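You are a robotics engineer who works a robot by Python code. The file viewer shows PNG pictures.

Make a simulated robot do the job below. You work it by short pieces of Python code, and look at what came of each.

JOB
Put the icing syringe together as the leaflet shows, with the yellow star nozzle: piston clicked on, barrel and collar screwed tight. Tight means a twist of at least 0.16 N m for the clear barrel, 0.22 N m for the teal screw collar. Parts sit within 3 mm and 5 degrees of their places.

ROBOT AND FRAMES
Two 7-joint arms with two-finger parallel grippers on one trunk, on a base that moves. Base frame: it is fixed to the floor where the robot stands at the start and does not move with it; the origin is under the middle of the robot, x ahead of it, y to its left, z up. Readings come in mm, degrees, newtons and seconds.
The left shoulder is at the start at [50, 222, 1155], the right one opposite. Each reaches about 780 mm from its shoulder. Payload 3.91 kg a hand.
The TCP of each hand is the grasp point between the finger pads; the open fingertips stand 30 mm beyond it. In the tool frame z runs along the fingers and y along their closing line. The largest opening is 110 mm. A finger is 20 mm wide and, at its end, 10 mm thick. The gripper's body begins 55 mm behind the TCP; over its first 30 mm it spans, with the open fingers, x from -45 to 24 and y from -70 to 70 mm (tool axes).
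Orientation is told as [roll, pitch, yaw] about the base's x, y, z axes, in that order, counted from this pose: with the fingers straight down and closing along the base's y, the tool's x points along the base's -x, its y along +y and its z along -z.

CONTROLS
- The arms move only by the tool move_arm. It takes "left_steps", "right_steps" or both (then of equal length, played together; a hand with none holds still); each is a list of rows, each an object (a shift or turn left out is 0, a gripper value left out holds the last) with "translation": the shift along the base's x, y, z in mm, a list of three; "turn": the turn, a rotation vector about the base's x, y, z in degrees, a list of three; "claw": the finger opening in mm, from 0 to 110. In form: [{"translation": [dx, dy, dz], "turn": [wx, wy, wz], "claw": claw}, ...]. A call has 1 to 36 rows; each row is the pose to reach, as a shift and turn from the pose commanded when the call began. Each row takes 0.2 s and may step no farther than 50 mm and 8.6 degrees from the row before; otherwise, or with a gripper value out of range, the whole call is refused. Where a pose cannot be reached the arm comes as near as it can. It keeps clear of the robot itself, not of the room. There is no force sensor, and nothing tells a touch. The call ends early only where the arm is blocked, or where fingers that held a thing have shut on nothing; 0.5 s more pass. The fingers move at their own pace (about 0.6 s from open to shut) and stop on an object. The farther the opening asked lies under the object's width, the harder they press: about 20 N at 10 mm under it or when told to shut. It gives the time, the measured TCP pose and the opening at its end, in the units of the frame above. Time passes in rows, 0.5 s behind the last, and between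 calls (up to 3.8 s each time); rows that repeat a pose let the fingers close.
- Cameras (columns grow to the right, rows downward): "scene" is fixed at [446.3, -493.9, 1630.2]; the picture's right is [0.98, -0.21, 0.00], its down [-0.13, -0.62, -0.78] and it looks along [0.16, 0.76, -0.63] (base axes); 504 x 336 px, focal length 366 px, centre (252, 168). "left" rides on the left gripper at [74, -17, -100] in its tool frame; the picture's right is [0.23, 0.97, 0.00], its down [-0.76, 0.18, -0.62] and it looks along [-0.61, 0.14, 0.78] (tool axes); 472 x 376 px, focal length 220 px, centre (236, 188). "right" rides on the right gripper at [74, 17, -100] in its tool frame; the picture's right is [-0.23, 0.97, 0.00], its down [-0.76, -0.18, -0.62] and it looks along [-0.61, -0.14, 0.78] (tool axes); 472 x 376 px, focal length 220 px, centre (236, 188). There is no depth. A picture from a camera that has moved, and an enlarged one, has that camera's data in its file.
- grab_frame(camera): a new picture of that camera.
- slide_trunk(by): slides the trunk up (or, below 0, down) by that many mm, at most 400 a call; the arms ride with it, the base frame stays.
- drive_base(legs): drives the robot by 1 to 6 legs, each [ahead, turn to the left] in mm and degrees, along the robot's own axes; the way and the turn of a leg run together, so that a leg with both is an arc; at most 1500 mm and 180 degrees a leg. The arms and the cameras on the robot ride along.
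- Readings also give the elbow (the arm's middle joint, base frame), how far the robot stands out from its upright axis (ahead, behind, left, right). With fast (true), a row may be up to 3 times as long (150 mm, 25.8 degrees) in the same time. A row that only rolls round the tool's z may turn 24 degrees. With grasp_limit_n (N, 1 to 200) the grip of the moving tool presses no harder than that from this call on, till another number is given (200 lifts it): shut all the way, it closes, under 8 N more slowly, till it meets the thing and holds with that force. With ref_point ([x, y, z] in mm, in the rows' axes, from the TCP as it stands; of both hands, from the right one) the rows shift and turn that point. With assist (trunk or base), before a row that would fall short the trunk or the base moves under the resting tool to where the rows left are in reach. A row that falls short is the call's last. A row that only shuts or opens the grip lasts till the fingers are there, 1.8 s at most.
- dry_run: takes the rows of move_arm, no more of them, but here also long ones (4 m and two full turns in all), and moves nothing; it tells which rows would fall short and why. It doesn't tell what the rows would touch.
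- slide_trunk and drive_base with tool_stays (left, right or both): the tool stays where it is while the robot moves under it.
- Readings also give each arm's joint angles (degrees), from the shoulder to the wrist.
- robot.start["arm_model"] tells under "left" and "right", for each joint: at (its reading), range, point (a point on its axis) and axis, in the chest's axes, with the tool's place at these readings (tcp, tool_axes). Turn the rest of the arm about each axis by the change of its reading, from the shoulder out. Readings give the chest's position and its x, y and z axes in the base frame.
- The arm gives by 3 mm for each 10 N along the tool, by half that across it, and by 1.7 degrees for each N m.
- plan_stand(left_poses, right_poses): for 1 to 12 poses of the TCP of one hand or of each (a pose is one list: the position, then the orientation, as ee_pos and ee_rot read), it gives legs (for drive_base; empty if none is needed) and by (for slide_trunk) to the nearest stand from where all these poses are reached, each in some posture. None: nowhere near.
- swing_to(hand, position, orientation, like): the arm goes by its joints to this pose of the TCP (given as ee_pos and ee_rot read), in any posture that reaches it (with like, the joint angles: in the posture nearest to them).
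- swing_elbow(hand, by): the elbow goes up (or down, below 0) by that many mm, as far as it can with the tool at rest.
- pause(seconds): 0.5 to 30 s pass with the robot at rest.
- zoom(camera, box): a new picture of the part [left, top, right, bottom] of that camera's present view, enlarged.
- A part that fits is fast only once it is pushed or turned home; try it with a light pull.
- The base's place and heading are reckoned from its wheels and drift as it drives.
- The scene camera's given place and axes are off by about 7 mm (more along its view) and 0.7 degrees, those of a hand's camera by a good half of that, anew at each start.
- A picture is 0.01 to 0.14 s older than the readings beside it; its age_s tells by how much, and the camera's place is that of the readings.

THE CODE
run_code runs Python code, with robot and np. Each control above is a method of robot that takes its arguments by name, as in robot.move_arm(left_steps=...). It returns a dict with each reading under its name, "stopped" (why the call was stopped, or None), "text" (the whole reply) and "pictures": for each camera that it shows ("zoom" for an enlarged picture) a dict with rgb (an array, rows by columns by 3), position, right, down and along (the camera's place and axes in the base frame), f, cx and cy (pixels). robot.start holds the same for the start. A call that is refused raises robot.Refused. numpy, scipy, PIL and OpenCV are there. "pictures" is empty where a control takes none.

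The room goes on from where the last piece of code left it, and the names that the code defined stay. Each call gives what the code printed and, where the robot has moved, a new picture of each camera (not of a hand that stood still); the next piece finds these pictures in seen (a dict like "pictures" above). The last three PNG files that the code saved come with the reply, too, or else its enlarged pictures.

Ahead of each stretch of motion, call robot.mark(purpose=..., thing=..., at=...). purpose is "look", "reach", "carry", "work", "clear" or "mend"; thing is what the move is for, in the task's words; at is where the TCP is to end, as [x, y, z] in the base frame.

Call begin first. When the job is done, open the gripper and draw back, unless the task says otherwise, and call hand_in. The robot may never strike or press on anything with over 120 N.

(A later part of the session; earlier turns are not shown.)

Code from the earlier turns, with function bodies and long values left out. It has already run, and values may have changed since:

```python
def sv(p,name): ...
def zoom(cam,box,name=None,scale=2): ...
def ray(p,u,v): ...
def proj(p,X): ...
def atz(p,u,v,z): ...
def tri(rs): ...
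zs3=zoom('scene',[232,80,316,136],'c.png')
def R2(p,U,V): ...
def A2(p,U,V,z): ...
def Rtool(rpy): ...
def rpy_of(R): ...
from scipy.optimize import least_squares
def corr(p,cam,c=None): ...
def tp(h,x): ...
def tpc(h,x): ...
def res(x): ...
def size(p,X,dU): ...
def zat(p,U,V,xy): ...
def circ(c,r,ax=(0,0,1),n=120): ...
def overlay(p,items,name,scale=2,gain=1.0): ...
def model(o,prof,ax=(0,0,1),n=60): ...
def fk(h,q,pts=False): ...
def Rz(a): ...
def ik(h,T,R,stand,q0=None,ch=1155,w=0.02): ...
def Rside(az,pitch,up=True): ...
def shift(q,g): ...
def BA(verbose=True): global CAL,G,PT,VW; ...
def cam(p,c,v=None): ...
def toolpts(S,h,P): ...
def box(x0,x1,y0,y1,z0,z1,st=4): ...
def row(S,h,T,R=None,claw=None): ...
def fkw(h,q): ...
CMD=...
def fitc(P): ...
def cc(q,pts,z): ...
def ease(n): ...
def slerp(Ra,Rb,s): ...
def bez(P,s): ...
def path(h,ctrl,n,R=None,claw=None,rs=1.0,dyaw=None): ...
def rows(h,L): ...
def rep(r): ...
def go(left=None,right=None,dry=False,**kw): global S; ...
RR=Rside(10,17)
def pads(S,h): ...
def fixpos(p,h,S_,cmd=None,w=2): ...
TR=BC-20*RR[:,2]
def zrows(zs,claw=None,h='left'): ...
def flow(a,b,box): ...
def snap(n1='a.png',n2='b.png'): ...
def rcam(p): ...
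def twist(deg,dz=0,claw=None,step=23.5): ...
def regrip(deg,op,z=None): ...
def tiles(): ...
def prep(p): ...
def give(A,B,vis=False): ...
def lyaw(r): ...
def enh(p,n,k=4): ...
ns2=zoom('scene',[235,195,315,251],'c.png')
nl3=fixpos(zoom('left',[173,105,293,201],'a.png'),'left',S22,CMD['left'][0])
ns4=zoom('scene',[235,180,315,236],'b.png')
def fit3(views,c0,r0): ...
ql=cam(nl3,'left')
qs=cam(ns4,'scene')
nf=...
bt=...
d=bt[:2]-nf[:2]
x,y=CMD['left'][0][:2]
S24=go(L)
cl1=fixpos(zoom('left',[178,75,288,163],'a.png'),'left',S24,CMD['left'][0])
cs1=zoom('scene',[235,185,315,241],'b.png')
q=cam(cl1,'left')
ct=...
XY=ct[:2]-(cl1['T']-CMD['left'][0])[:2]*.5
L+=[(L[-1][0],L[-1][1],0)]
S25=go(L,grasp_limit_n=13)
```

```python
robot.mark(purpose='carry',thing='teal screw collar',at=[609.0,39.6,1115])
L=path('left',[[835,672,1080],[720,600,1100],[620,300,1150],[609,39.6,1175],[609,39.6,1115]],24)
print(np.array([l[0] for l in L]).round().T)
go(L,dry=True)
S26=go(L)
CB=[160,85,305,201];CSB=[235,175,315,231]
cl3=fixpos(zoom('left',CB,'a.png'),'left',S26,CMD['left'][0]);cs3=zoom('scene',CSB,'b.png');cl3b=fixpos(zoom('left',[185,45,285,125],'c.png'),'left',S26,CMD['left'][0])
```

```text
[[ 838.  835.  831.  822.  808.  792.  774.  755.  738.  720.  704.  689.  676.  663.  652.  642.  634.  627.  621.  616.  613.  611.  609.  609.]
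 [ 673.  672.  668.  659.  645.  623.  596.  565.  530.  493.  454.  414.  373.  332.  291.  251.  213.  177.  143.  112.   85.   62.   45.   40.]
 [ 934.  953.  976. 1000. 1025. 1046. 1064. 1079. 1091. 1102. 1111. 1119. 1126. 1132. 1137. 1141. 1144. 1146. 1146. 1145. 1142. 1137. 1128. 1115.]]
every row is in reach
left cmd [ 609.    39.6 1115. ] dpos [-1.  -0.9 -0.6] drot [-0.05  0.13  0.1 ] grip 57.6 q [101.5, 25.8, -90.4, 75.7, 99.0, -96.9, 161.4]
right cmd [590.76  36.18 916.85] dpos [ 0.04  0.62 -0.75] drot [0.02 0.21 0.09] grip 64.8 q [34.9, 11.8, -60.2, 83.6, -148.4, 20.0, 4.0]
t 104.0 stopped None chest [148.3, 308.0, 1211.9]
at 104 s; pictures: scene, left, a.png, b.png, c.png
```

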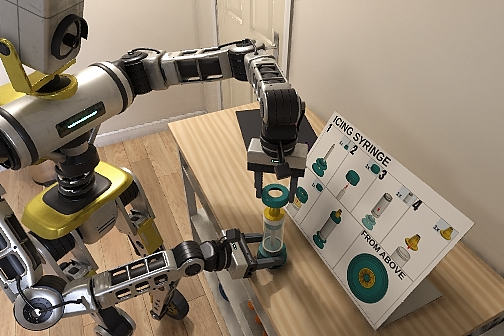

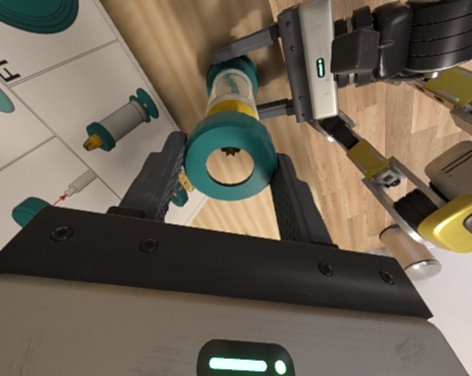

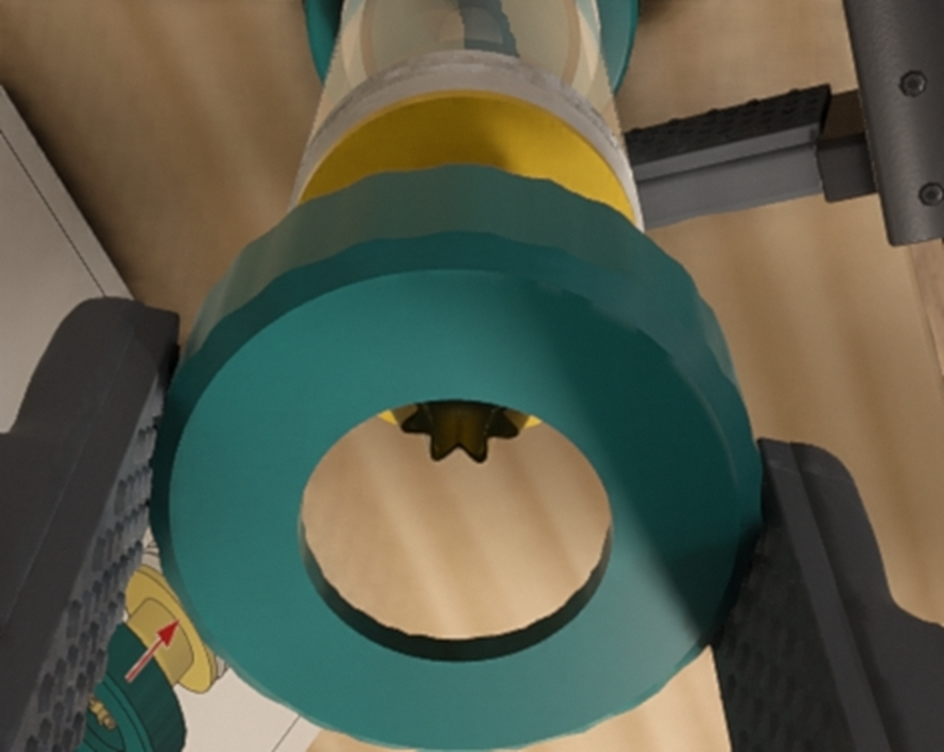

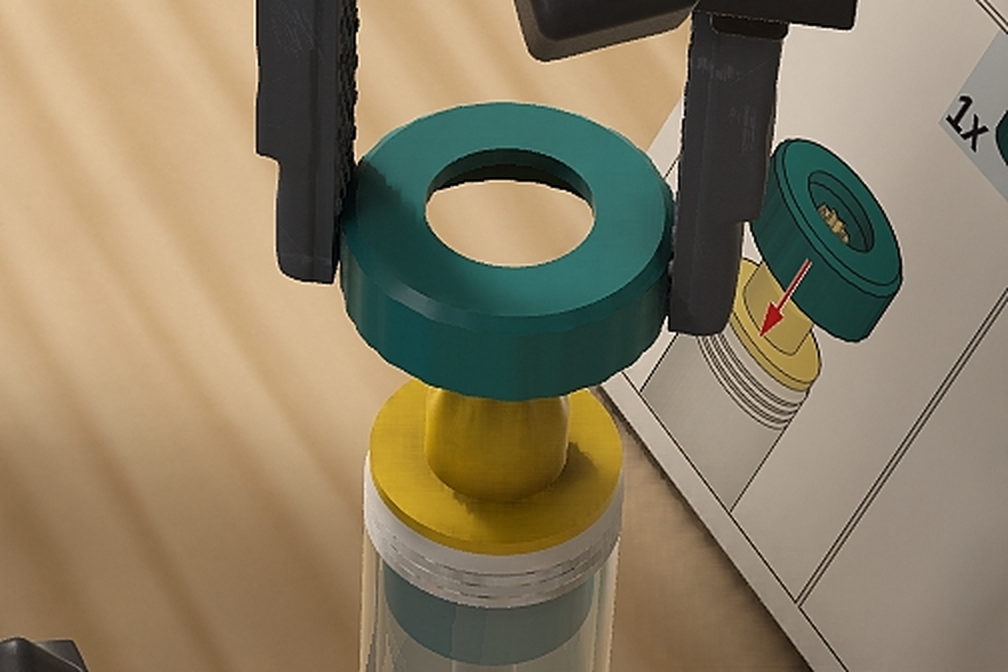

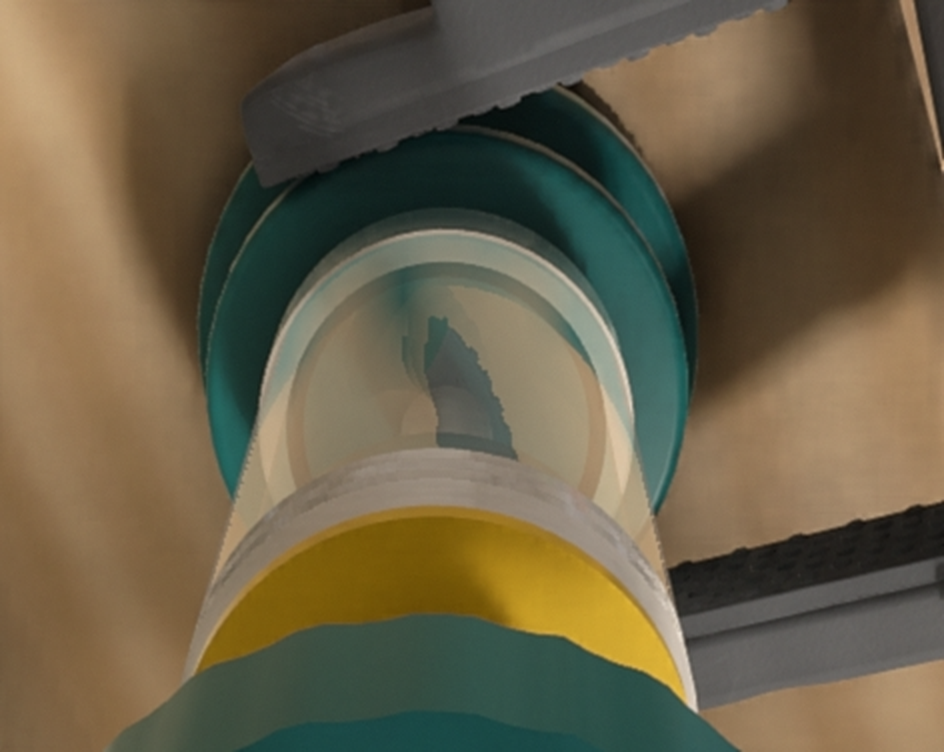

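```python
ql=cam(cl3,'left');qs=cam(cs3,'scene');print(cl3['T'])
ct=fit3([(ql,[(455,400),(298,527),(613,532),(455,662)]),(qs,[(510,148),(425,207),(595,208),(510,268)])],[609.3,39.3,1099],14.8)
nf=fit3([(cam(cl3b,'left'),[(440,517),(300,556),(580,560),(205,660),(683,690)]),(qs,[(370,452),(622,455),(496,545),(420,381)])],[609.3,39.3,1038],23.05)
d=nf[:2]-ct[:2];print(d)
if np.linalg.norm(d)<1.5:
    XY=CMD['left'][0][:2]+d
    robot.mark(purpose='carry',thing='teal screw collar',at=[float(XY[0]),float(XY[1]),1064.5])
    S27=go([(np.array([*XY,z]),CMD['left'][1],None) for z in (1110,1101,1091,1082,1075,1071,1067.5,1064.5)])
    cl4=fixpos(zoom('left',CB,'a.png'),'left',S27);cs4=zoom('scene',CSB,'b.png');print(cl4['T'])
```

```text
[ 609.03   39.52 1115.  ]
fit [ 609.27   39.03 1099.95   14.93] 0.46
fit [ 609.5    40.62 1035.6    22.93] 0.83
[0.23 1.59]
at 104 s; pictures: none, as the robot has not moved
```

```python
def fitxy(q,pts,z,r):
    P=np.array([A2(q,U,V,z)[:2] for U,V in pts]);s=least_squares(lambda x:np.linalg.norm(P-x,axis=1)-r,[609.3,39.3]);return s.x,s.fun
for z in(1037.5,1038.5):
    print(z,'L',fitxy(cam(cl3b,'left'),[(440,517),(300,556),(580,560),(205,660),(683,690)],z,23.05),'S',fitxy(qs,[(370,452),(622,455),(496,545),(420,381)],z,23.05))
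print('tip S',A2(cam(cs1,'scene'),503,195,1072.8))
for z in(1099,1100):
    print(z,'L',fitxy(ql,[(455,400),(298,527),(613,532),(455,662)],z,14.8)[0],'S',fitxy(qs,[(510,148),(425,207),(595,208),(510,268)],z,14.8)[0])
M=model([609.3,39.1,1038.2],[(23.05,0),(23.05,-3),(7.1,34.7)],n=90)
overlay(ql,M,'a.png');overlay(qs,M,'b.png');overlay(cam(cl3b,'left'),M,'c.png')
```

```text
1037.5 L (array([608.91,  40.42]), array([ 0.12, -0.03, -0.01, -0.1 , -0.11])) S (array([609.58,  38.88]), array([ 0.28,  0.05, -0.29, -0.37]))
1038.5 L (array([608.86,  40.16]), array([ 0.15, -0.02,  0.01, -0.16, -0.17])) S (array([609.33,  37.99]), array([ 0.26, -0.  , -0.32, -0.4 ]))
tip S [ 609.57   39.36 1072.8 ]
1099 L [609.    39.74] S [609.94  39.85]
1100 L [608.86  39.1 ] S [609.64  38.84]
at 104 s; pictures: a.png, b.png, c.png
```

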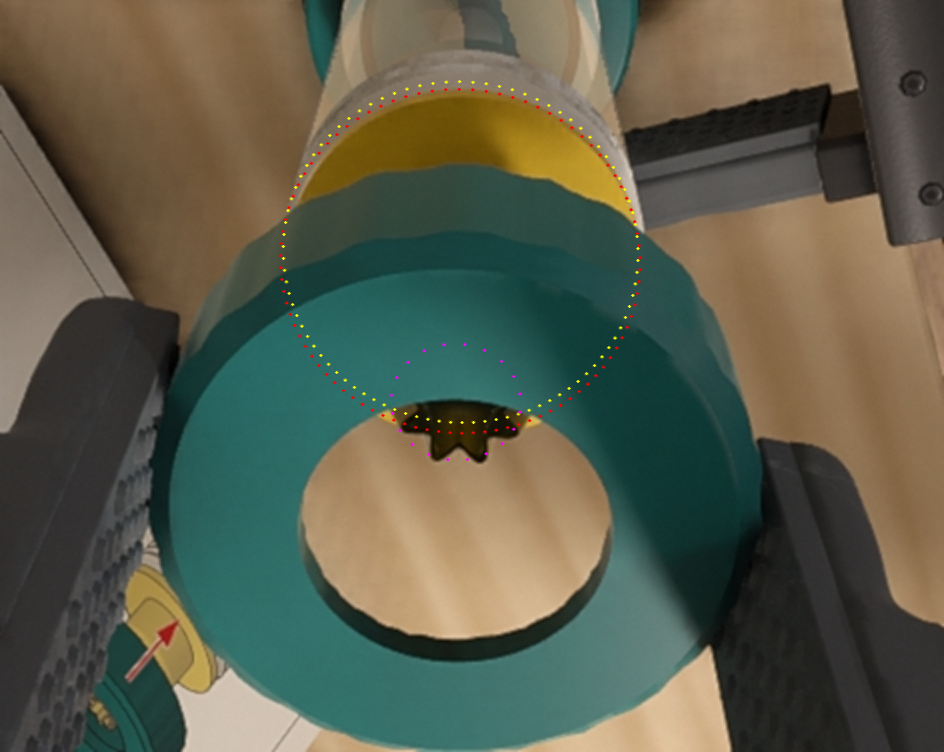

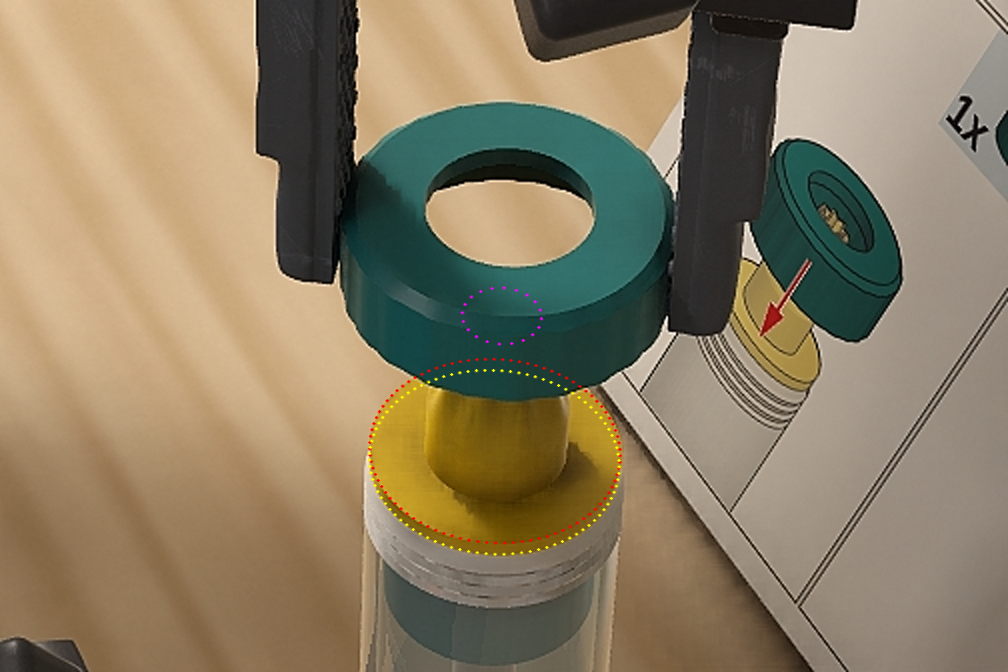

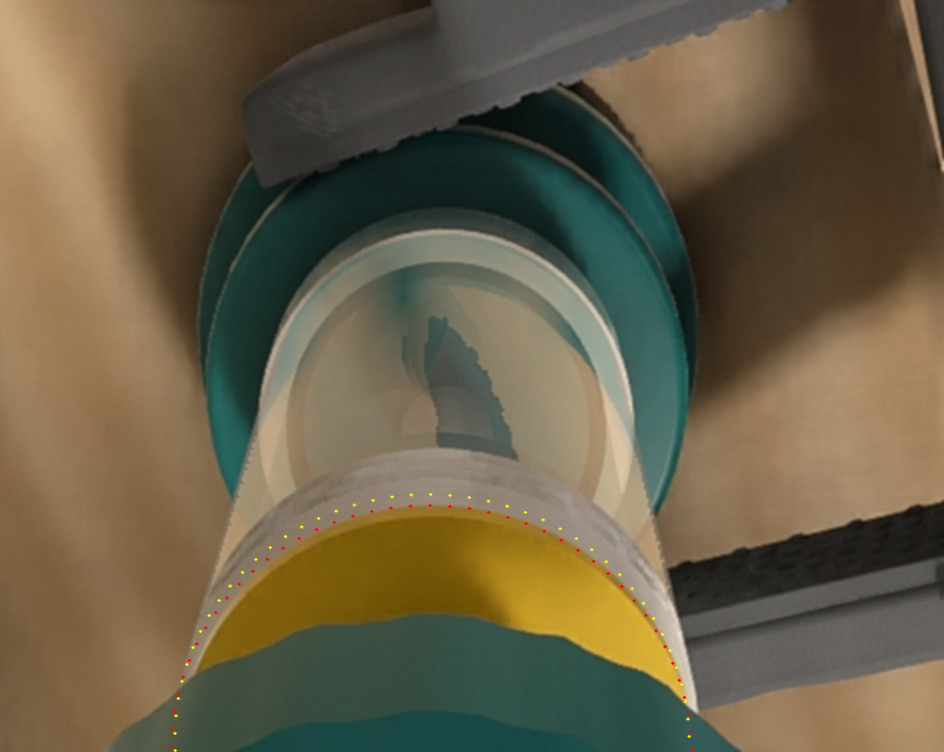

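```python
XY=CMD['left'][0][:2]+[-.1,.4]
robot.mark(purpose='carry',thing='teal screw collar',at=[float(XY[0]),float(XY[1]),1064.5])
S27=go([(np.array([*XY,z]),CMD['left'][1],None) for z in (1110,1101,1091,1082,1075,1071,1067.5,1064.5)])
CB=[160,100,305,216];CSB=[235,185,315,241]
cl4=fixpos(zoom('left',CB,'a.png'),'left',S27);cs4=zoom('scene',CSB,'b.png');print(cl4['T'])
```

```text
left cmd [ 608.9   40.  1064.5] dpos [0.7 0.4 0.5] drot [-0.15  0.17  0.1 ] grip 57.6 q [96.4, 27.1, -91.7, 78.4, 95.5, -92.2, 162.4]
right cmd [590.76  36.18 916.85] dpos [-0.06  0.82 -0.75] drot [-0.01  0.2   0.1 ] grip 64.8 q [34.9, 11.8, -60.3, 83.6, -148.4, 20.0, 4.0]
t 106.0 stopped None chest [148.1, 308.1, 1211.9]
[ 610.02   40.21 1064.44]
at 106 s; pictures: scene, left, a.png, b.png
```

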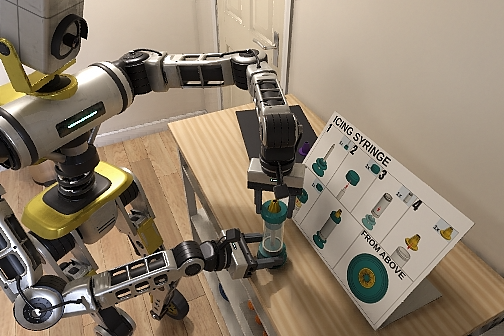

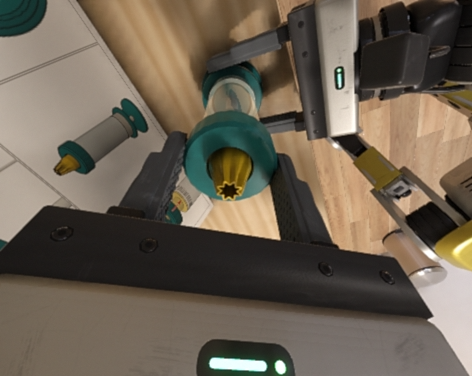

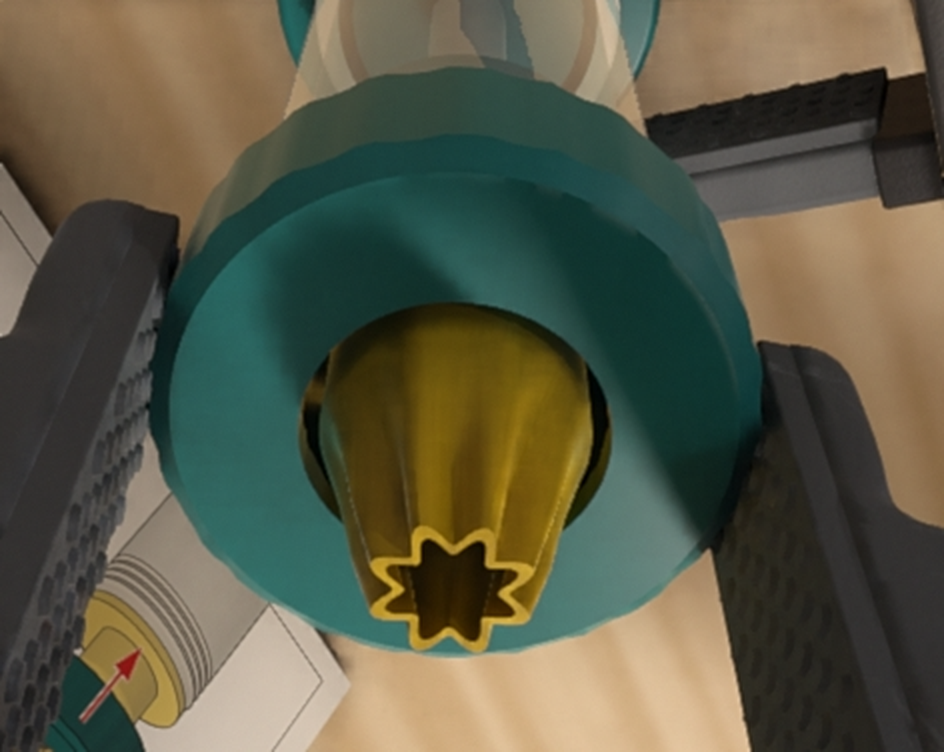

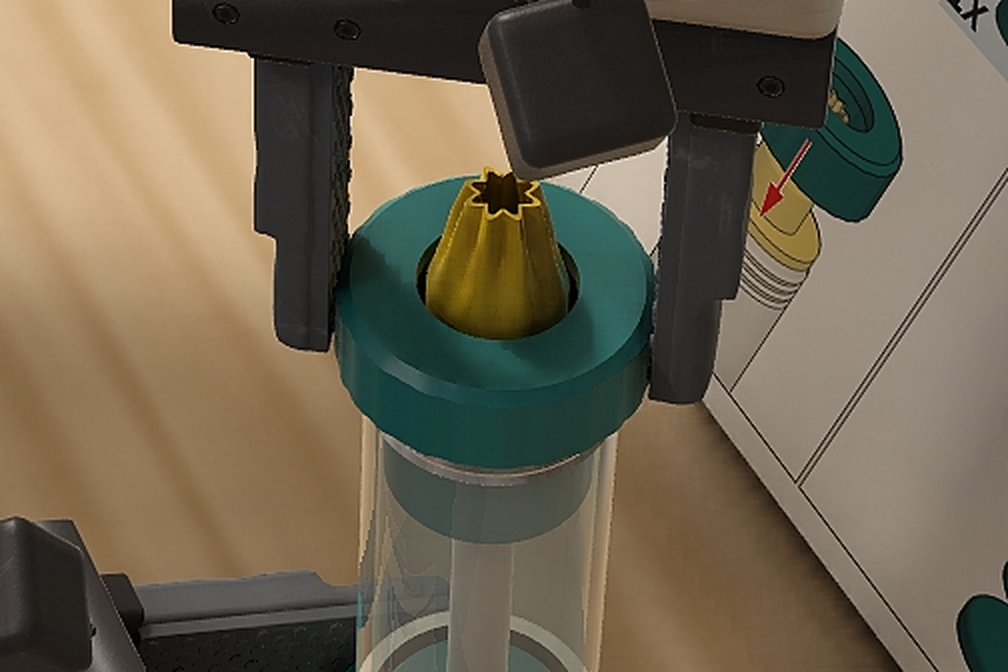

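```python
robot.mark(purpose='work',thing='teal screw collar: screw it on',at=[float(XY[0]),float(XY[1]),1060])
S28=go(zrows([1062.3]));cs5=zoom('scene',CSB)
HB=[430,300,570,350]
f=flow(cs4,cs5,[400,345,600,470]);print(f,flow(cs4,cs5,HB))
if f[1]<6.5:
    S29=go(twist(-324,-1.8))
    cl6=zoom('left',CB,'a.png');cs6=zoom('scene',CSB,'b.png');print(flow(cs5,cs6,[420,345,600,470]),flow(cs5,cs6,HB),'nozzle',flow(cs5,cs6,[460,175,545,260]))
```

```text
left cmd [ 608.9   40.  1062.3] dpos [0.6 0.3 2.6] drot [-0.09  0.04  0.1 ] grip 57.6 q [96.4, 27.0, -91.7, 78.3, 95.4, -92.2, 162.4]
right cmd [590.76  36.18 916.85] dpos [-0.16  0.82 -0.85] drot [0.02 0.21 0.09] grip 64.8 q [34.9, 11.8, -60.3, 83.5, -148.3, 19.9, 4.0]
t 106.4 stopped None chest [148.5, 309.7, 1211.9]
[-0.64  0.54] [-0.79  0.67]
left cmd [ 608.9   40.  1060.5] dpos [0.6 0.3 1.4] drot [0.07 0.12 0.1 ] grip 57.6 q [93.4, 26.9, -87.5, 78.3, 92.2, -94.6, -161.3]
right cmd [590.76  36.18 916.85] dpos [-0.16  0.82 -0.75] drot [ 0.04  0.11 -0.11] grip 64.8 q [34.8, 11.8, -60.1, 83.7, -148.4, 20.2, 4.1]
t 109.7 stopped None chest [147.7, 308.5, 1212.2]
[-1.49 12.8 ] [  95.26 -112.68] nozzle [0.12 1.75]
at 110 s; pictures: scene, left, a.png, b.png
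```

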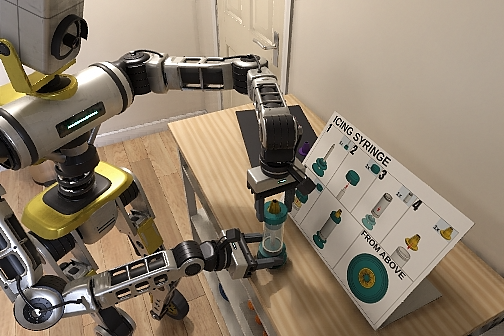

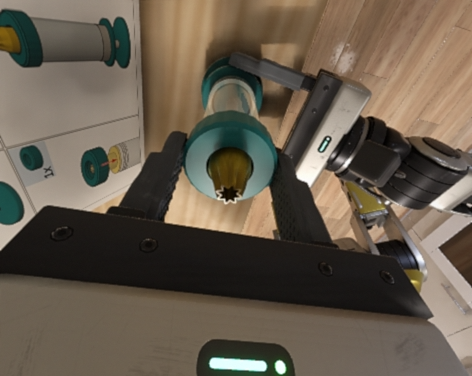

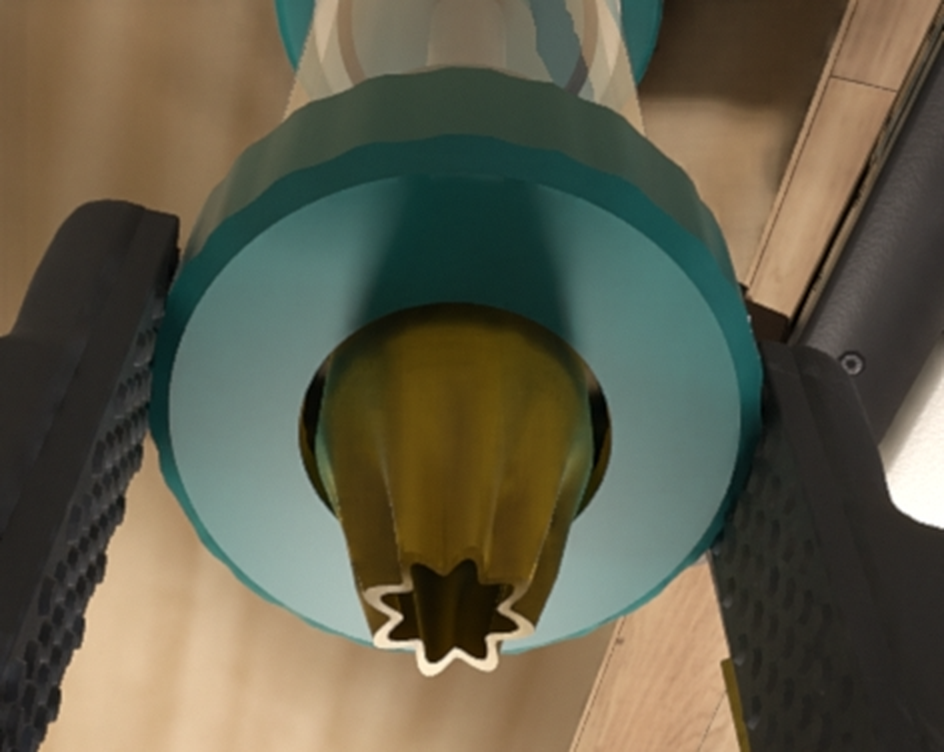

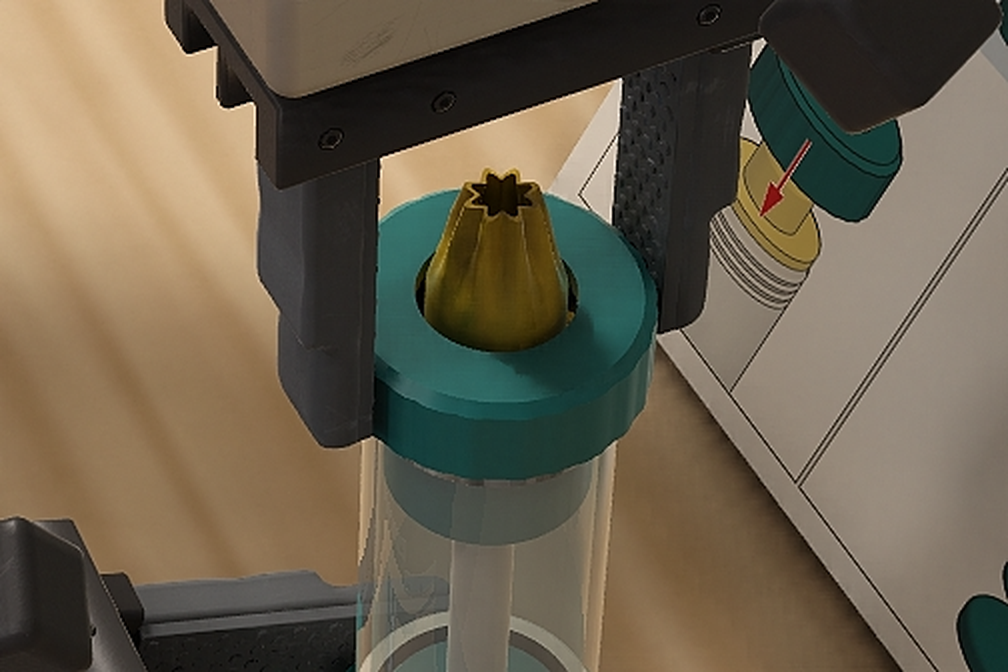

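```python
robot.mark(purpose='work',thing='teal screw collar: screw it on',at=[float(XY[0]),float(XY[1]),1057.2])
S30=go(regrip(324,72,z=1060));cs7=zoom('scene',CSB);cl7=zoom('left',CB,'c.png');REF=tiles()
S31=go(twist(-324,-2.8));print(give(REF[:2],tiles()[:2]),lyaw(S31))
cl8=zoom('left',CB,'a.png');cs8=zoom('scene',CSB,'b.png');print(flow(cs6,cs8,[420,355,600,480]),'nozzle',flow(cs6,cs8,[465,165,545,230]))
```

```text
left cmd [ 608.9   40.  1060. ] dpos [ 0.   0.5 -0.7] drot [ 0.17  0.14 -0.1 ] grip 58.2 q [95.4, 26.9, -91.5, 78.3, 94.7, -92.0, 162.4]
right cmd [590.76  36.18 916.85] dpos [-0.16  0.72 -0.65] drot [-0.02  0.1  -0.  ] grip 64.8 q [34.9, 11.8, -60.3, 83.5, -148.3, 19.9, 3.9]
t 114.3 stopped None chest [148.8, 308.6, 1213.8]
left cmd [ 608.9   40.  1057.2] dpos [-0.9  0.  -0.3] drot [-0.17 -0.14  0.  ] grip 58.2 q [92.2, 27.1, -86.7, 78.9, 91.0, -94.5, -161.1]
right cmd [590.76  36.18 916.85] dpos [-0.06  0.62 -0.65] drot [ 0.03  0.01 -0.  ] grip 64.8 q [34.8, 11.8, -60.1, 83.7, -148.5, 20.0, 4.0]
t 117.7 stopped None chest [148.5, 308.4, 1210.3]
(array([ 0.7 ,  0.38, -0.18,  0.09, -0.11, -0.07]), 80, 0.74) (np.float64(0.0), np.float64(0.04))
[-6.03 10.69] nozzle [-4.7  -0.47]
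at 118 s; pictures: scene, left, c.png, a.png, b.png
```

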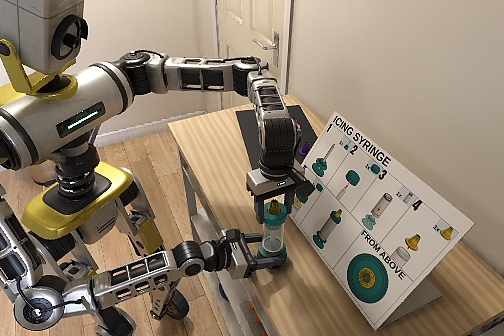

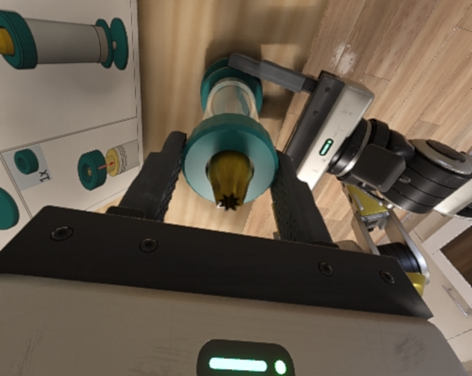

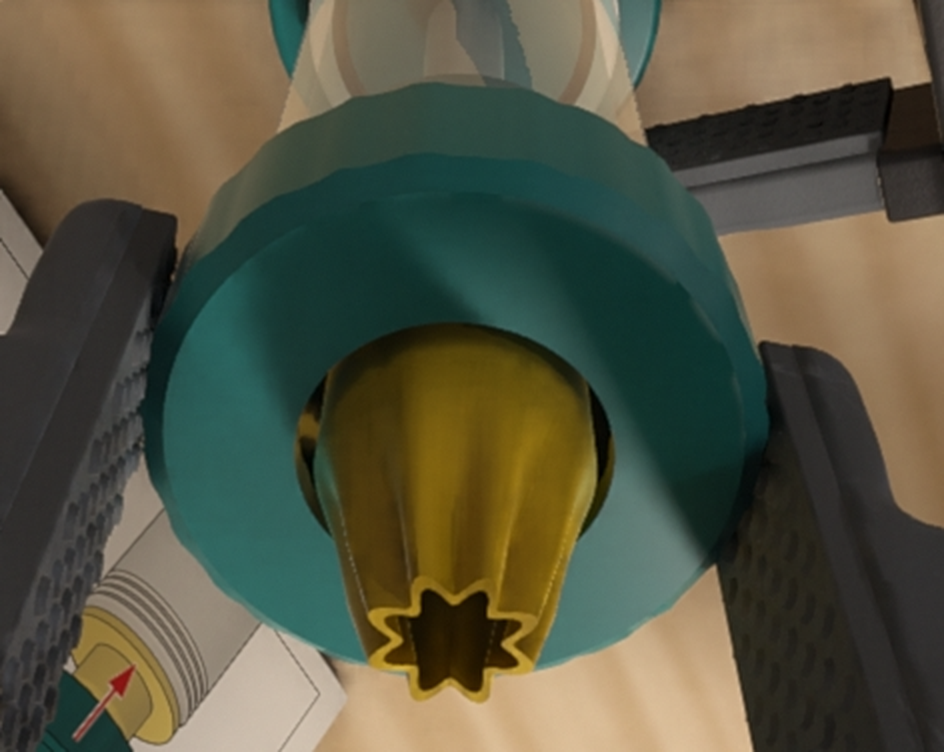

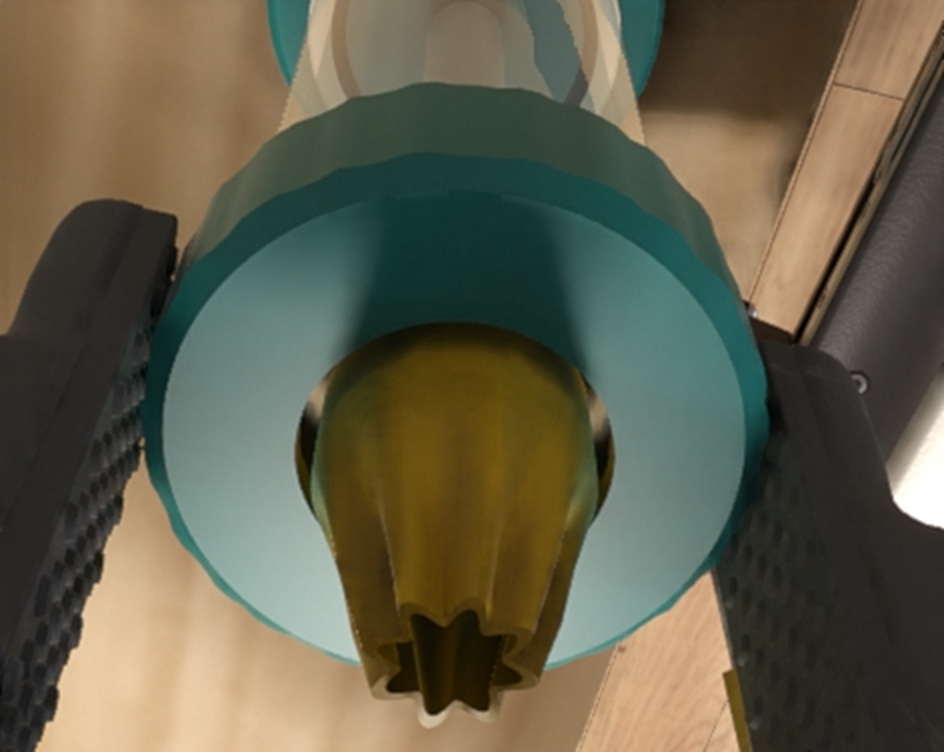

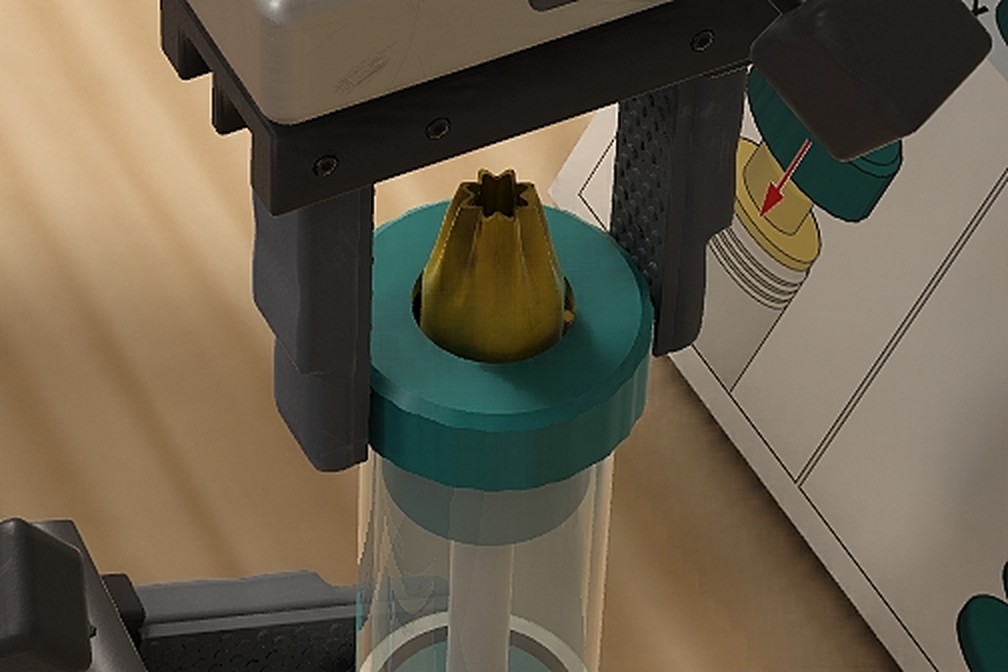

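```python
robot.mark(purpose='work',thing='teal screw collar: screw it tight',at=[float(XY[0]),float(XY[1]),1055])
S32=go(regrip(324,72),grasp_limit_n=20);cl9=zoom('left',CB,'c.png');REF=tiles()
for a in (115,145,55):
    r=go(twist(-a,-a/118));g=give(REF[:2],tiles()[:2]);ly=lyaw(r);print('>>',a,g,ly)
    if g[0][5]<-.28 or np.mean(ly)>.3: break
cl10=zoom('left',CB,'a.png');cs10=zoom('scene',CSB,'b.png')
```

```text
left cmd [ 608.9   40.  1057.2] dpos [-0.4  0.  -0.1] drot [-0.04 -0.09  0.2 ] grip 58.2 q [95.4, 26.9, -91.7, 78.6, 94.5, -91.8, 162.8]
right cmd [590.76  36.18 916.85] dpos [-0.16  0.72 -0.75] drot [-0.02  0.3   0.1 ] grip 64.8 q [34.9, 11.8, -60.2, 83.7, -148.3, 20.1, 4.0]
t 122.2 stopped None chest [148.5, 308.5, 1210.7]
left cmd [ 608.9    40.   1056.23] dpos [ 0.5  -0.6   0.27] drot [-0.22 -0.06  0.3 ] grip 58.2 q [94.2, 27.1, -89.8, 78.8, 93.2, -92.6, 47.9]
right cmd [590.76  36.18 916.85] dpos [ 0.04  0.82 -0.65] drot [-0.05  0.3  -0.  ] grip 64.8 q [34.8, 11.7, -60.1, 83.8, -148.5, 20.3, 4.0]
t 123.7 stopped None chest [148.6, 308.5, 1210.2]
>> 115 (array([ 0.25,  0.15,  0.04, -0.07,  0.03, -0.06]), 80, 0.15) (np.float64(0.3), np.float64(0.24))
left cmd [ 608.9   40.  1055. ] dpos [ 0.6 -0.6  0.9] drot [-0.07  0.12  0.  ] grip 58.2 q [92.9, 27.0, -88.2, 78.4, 92.0, -93.6, -97.5]
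right cmd [590.76  36.18 916.85] dpos [-0.06  0.62 -0.75] drot [ 0.02  0.21 -0.21] grip 64.8 q [34.8, 11.8, -60.1, 83.7, -148.4, 20.2, 4.0]
t 125.4 stopped None chest [148.5, 308.5, 1210.7]
>> 145 (array([-0.01, -0.1 , -0.01,  0.05, -0.01, -0.09]), 80, 0.19) (np.float64(0.0), np.float64(-0.03))
left cmd [ 608.9    40.   1054.53] dpos [ 0.6  -0.4   0.97] drot [ 0.   0.  -0.1] grip 58.2 q [91.6, 27.0, -86.6, 78.6, 90.6, -94.3, -152.5]
right cmd [590.76  36.18 916.85] dpos [ 0.04  0.72 -0.75] drot [-0.02  0.1  -0.  ] grip 64.8 q [34.8, 11.7, -60.3, 83.3, -148.4, 19.7, 3.9]
t 126.5 stopped None chest [149.7, 308.3, 1213.3]
>> 55 (array([ 0.51,  0.26, -0.13, -0.02, -0.  , -0.07]), 80, 0.42) (np.float64(-0.1), np.float64(-0.15))
at 126 s; pictures: scene, left, c.png, a.png, b.png
```

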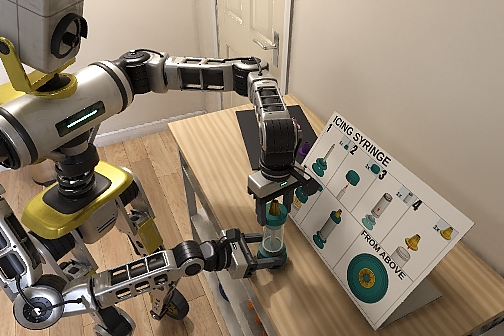

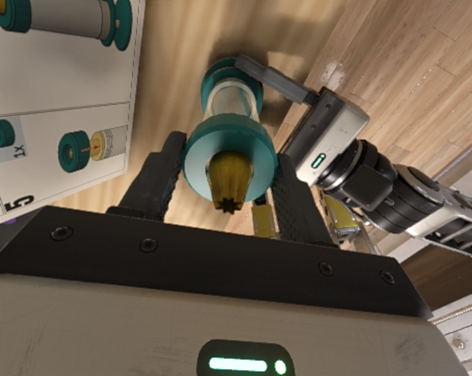

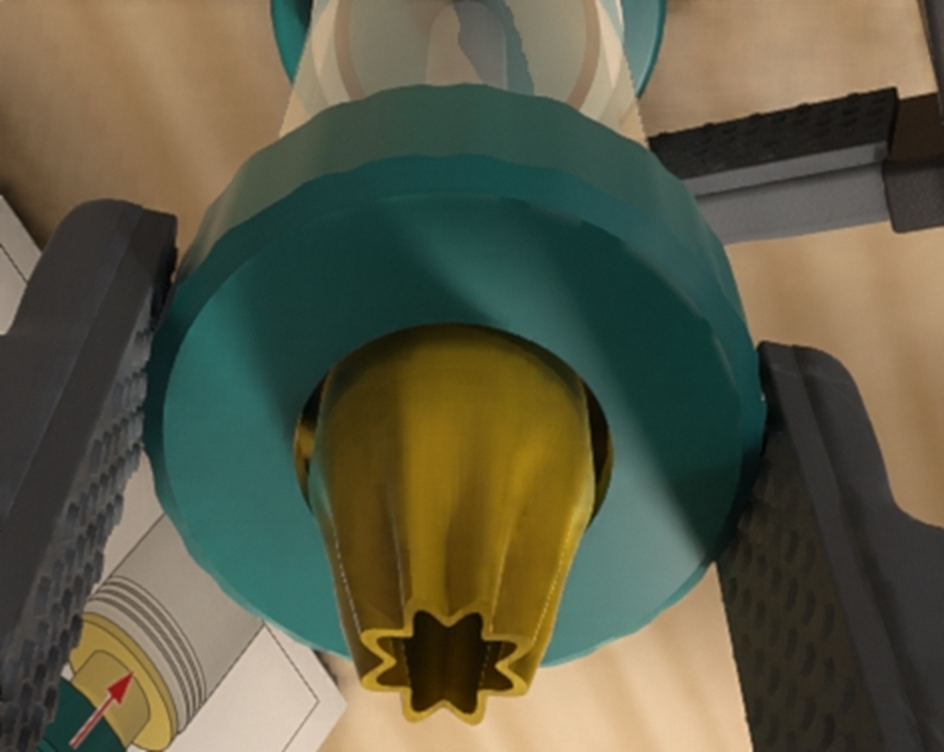

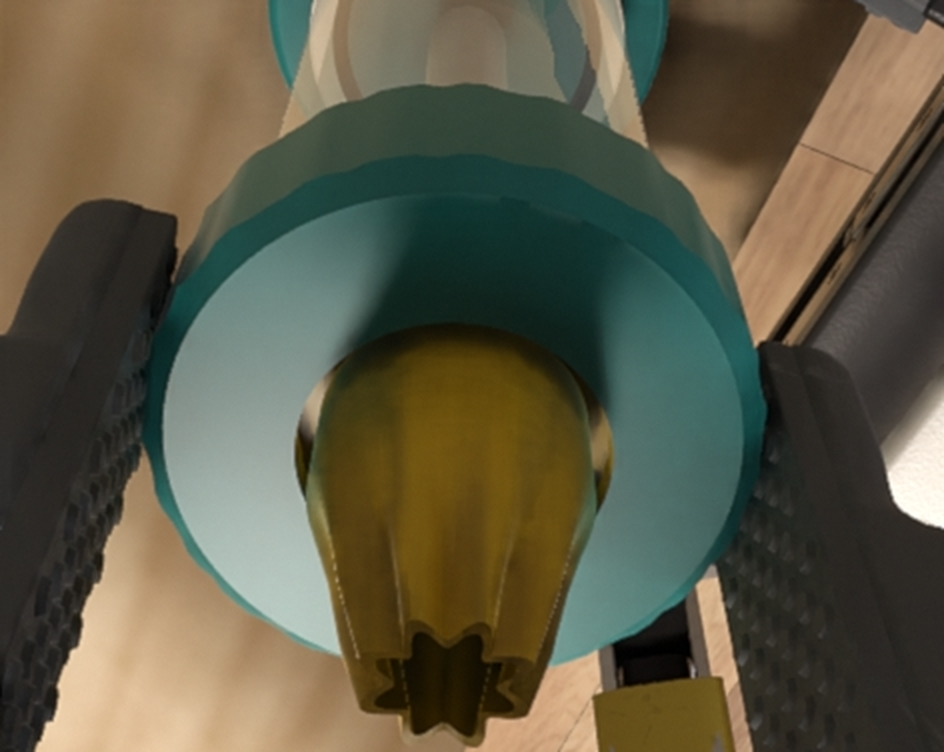

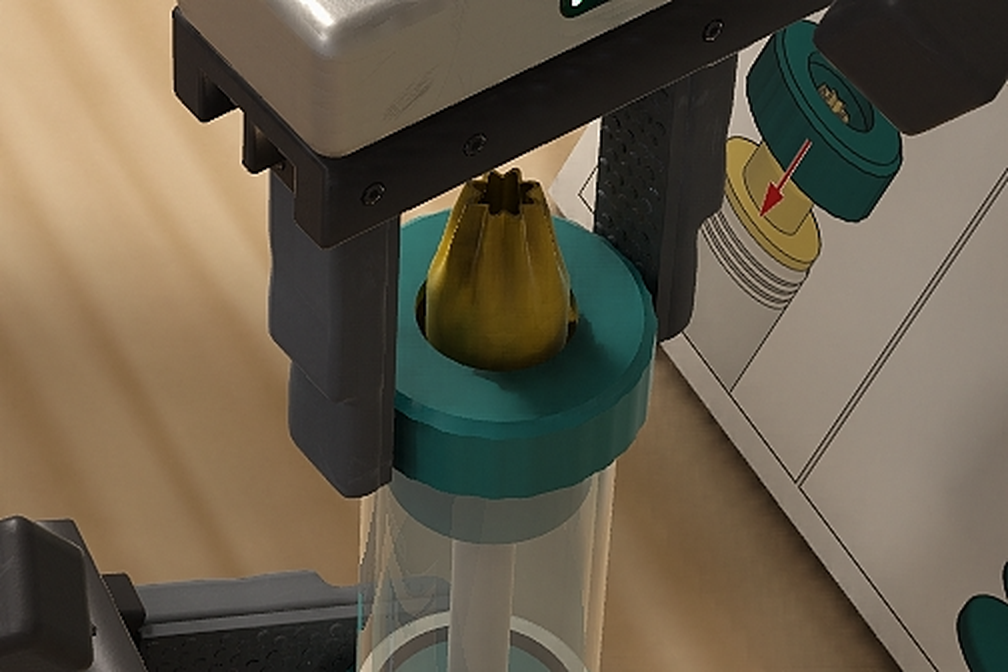

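```python
robot.mark(purpose='work',thing='teal screw collar: screw it tight',at=[float(XY[0]),float(XY[1]),1053.5])
S34=go(regrip(188,72));cl11=zoom('left',CB,'c.png');REF=tiles()
T,R=CMD['left'];L=[(T+[0,0,-min(a,117)/120],Rz(-a)@R,None) for a in (23,46,69,92,108,118,124,128)]
S35=go(L);print(give(REF[:2],tiles()[:2]),lyaw(S35))
cl12=zoom('left',CB,'a.png');cs12=zoom('scene',CSB,'b.png')
```

```text
left cmd [ 608.9    40.   1054.53] dpos [-0.5   0.   -0.43] drot [ 0.14 -0.04  0.2 ] grip 57.3 q [93.2, 27.0, -89.3, 78.5, 92.3, -92.8, 35.8]
right cmd [590.76  36.18 916.85] dpos [ 0.04  0.82 -0.75] drot [ 0.01  0.1  -0.  ] grip 64.8 q [34.8, 11.7, -60.4, 83.2, -148.3, 19.6, 3.9]
t 129.8 stopped None chest [149.7, 308.3, 1213.4]
left cmd [ 608.9    40.   1053.56] dpos [ 0.4  -1.6   0.04] drot [-0.3   0.04  1.  ] grip 57.3 q [92.6, 27.2, -87.9, 78.7, 91.6, -93.3, -91.5]
right cmd [590.76  36.18 916.85] dpos [ 0.14  0.42 -0.65] drot [-0.09  0.19 -1.09] grip 64.8 q [33.6, 11.0, -58.7, 84.0, -150.5, 21.0, 4.5]
t 131.8 stopped None chest [148.6, 309.4, 1213.0]
(array([ 0.1 , -0.38,  0.04, -0.07, -0.02, -0.96]), 78, 0.86) (np.float64(1.0), np.float64(1.01))
at 132 s; pictures: scene, left, c.png, a.png, b.png
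```

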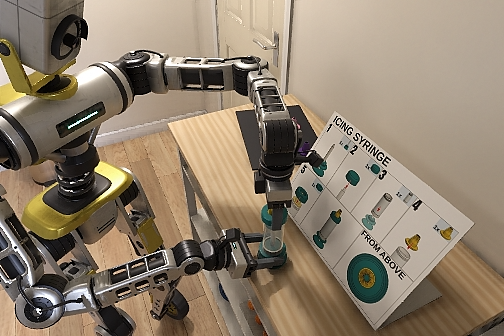

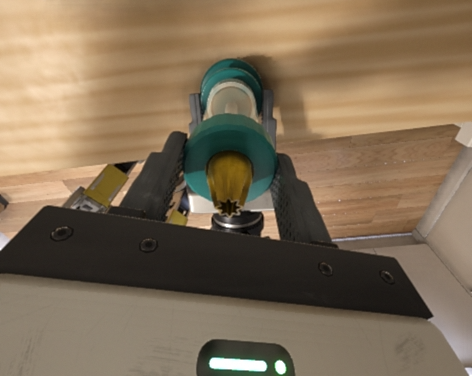

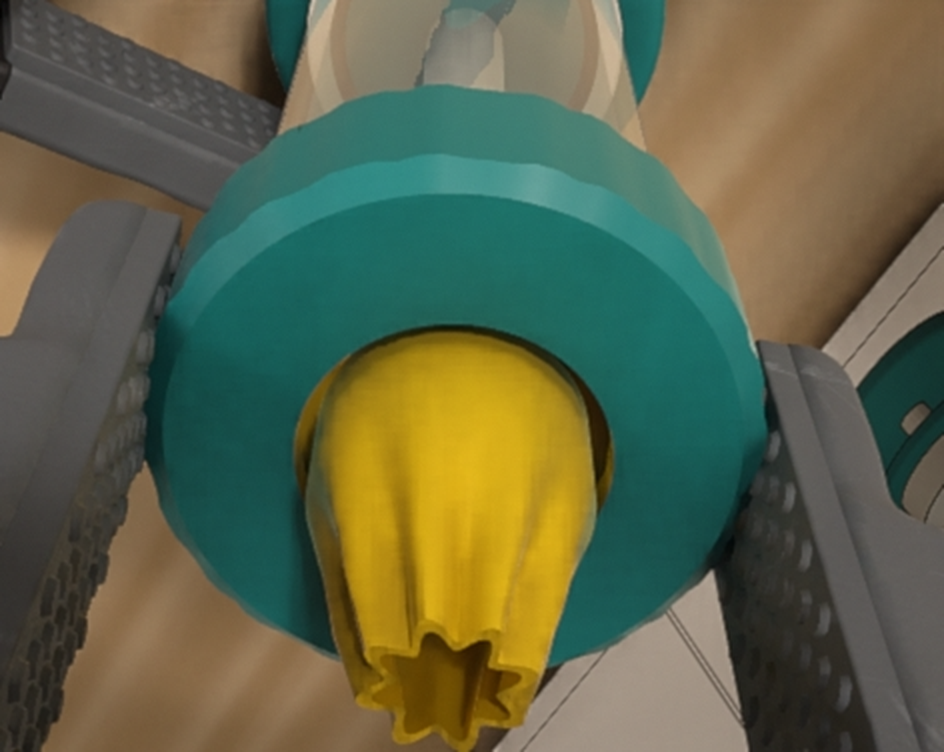

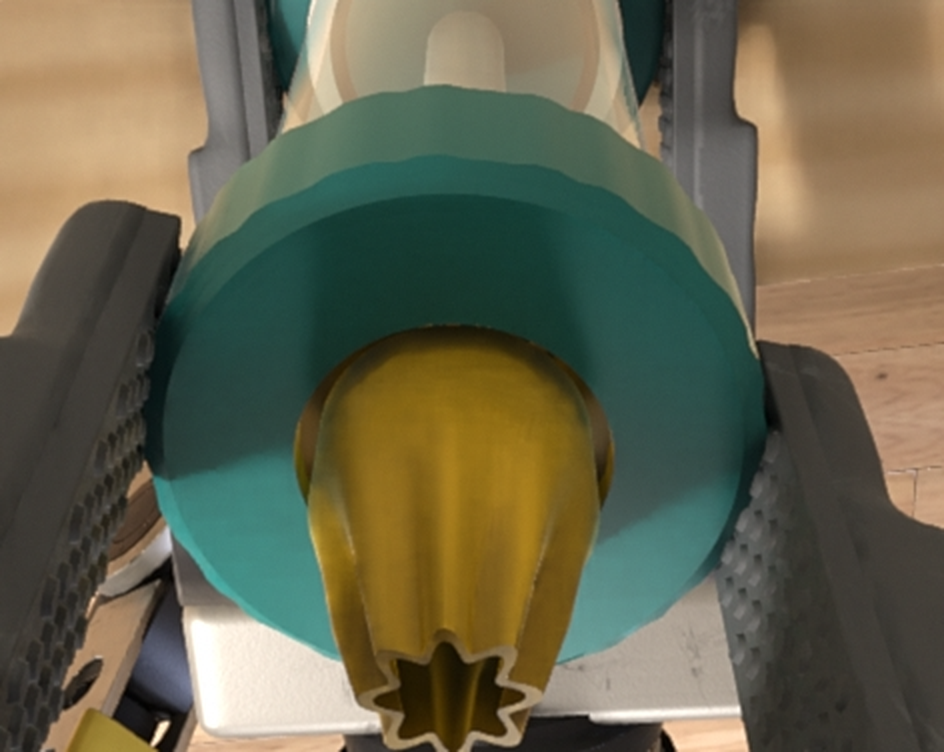

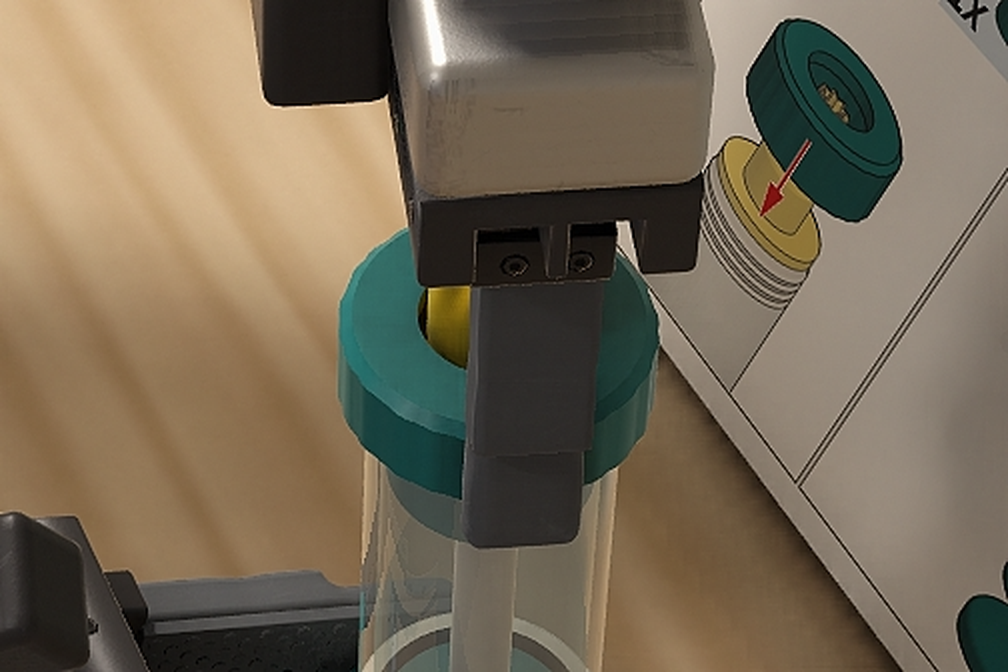

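```python
robot.mark(purpose='clear',thing='assembled icing syringe',at=[590,130,1170])
x,y,z=CMD['left'][0]
Ll=zrows([z,z],85)+path('left',[[x,y,1150],[x,y,1170],[590,130,1170]],10,claw=85)
Lr=[(TR,RR,None)]*2+[(TR,RR,90)]*3+path('right',[TR-100*RR[:,2]],7,claw=90)
go(Ll,Lr,dry=True)
S36=go(Ll,Lr)
f1=zoom('scene',[225,192,320,275],'a.png');f2=zoom('scene',CSB,'b.png');f3=zoom('scene',[230,80,330,175],'c.png')
```

```text
every row is in reach
left cmd [ 590.  130. 1170.] dpos [0.  0.  1.1] drot [ 0.09 -0.11 -0.1 ] grip 85.4 q [107.1, 41.0, -85.1, 96.3, 105.0, -104.5, -86.3]
right cmd [496.59  19.57 946.08] dpos [-0.69  0.23  1.32] drot [ 0.05  0.21 -0.01] grip 89.6 q [25.6, 27.8, -54.4, 107.9, -149.4, 26.5, 6.8]
t 134.9 stopped None chest [148.5, 308.3, 1211.9]
at 135 s; pictures: scene, right, left, a.png, b.png, c.png
```

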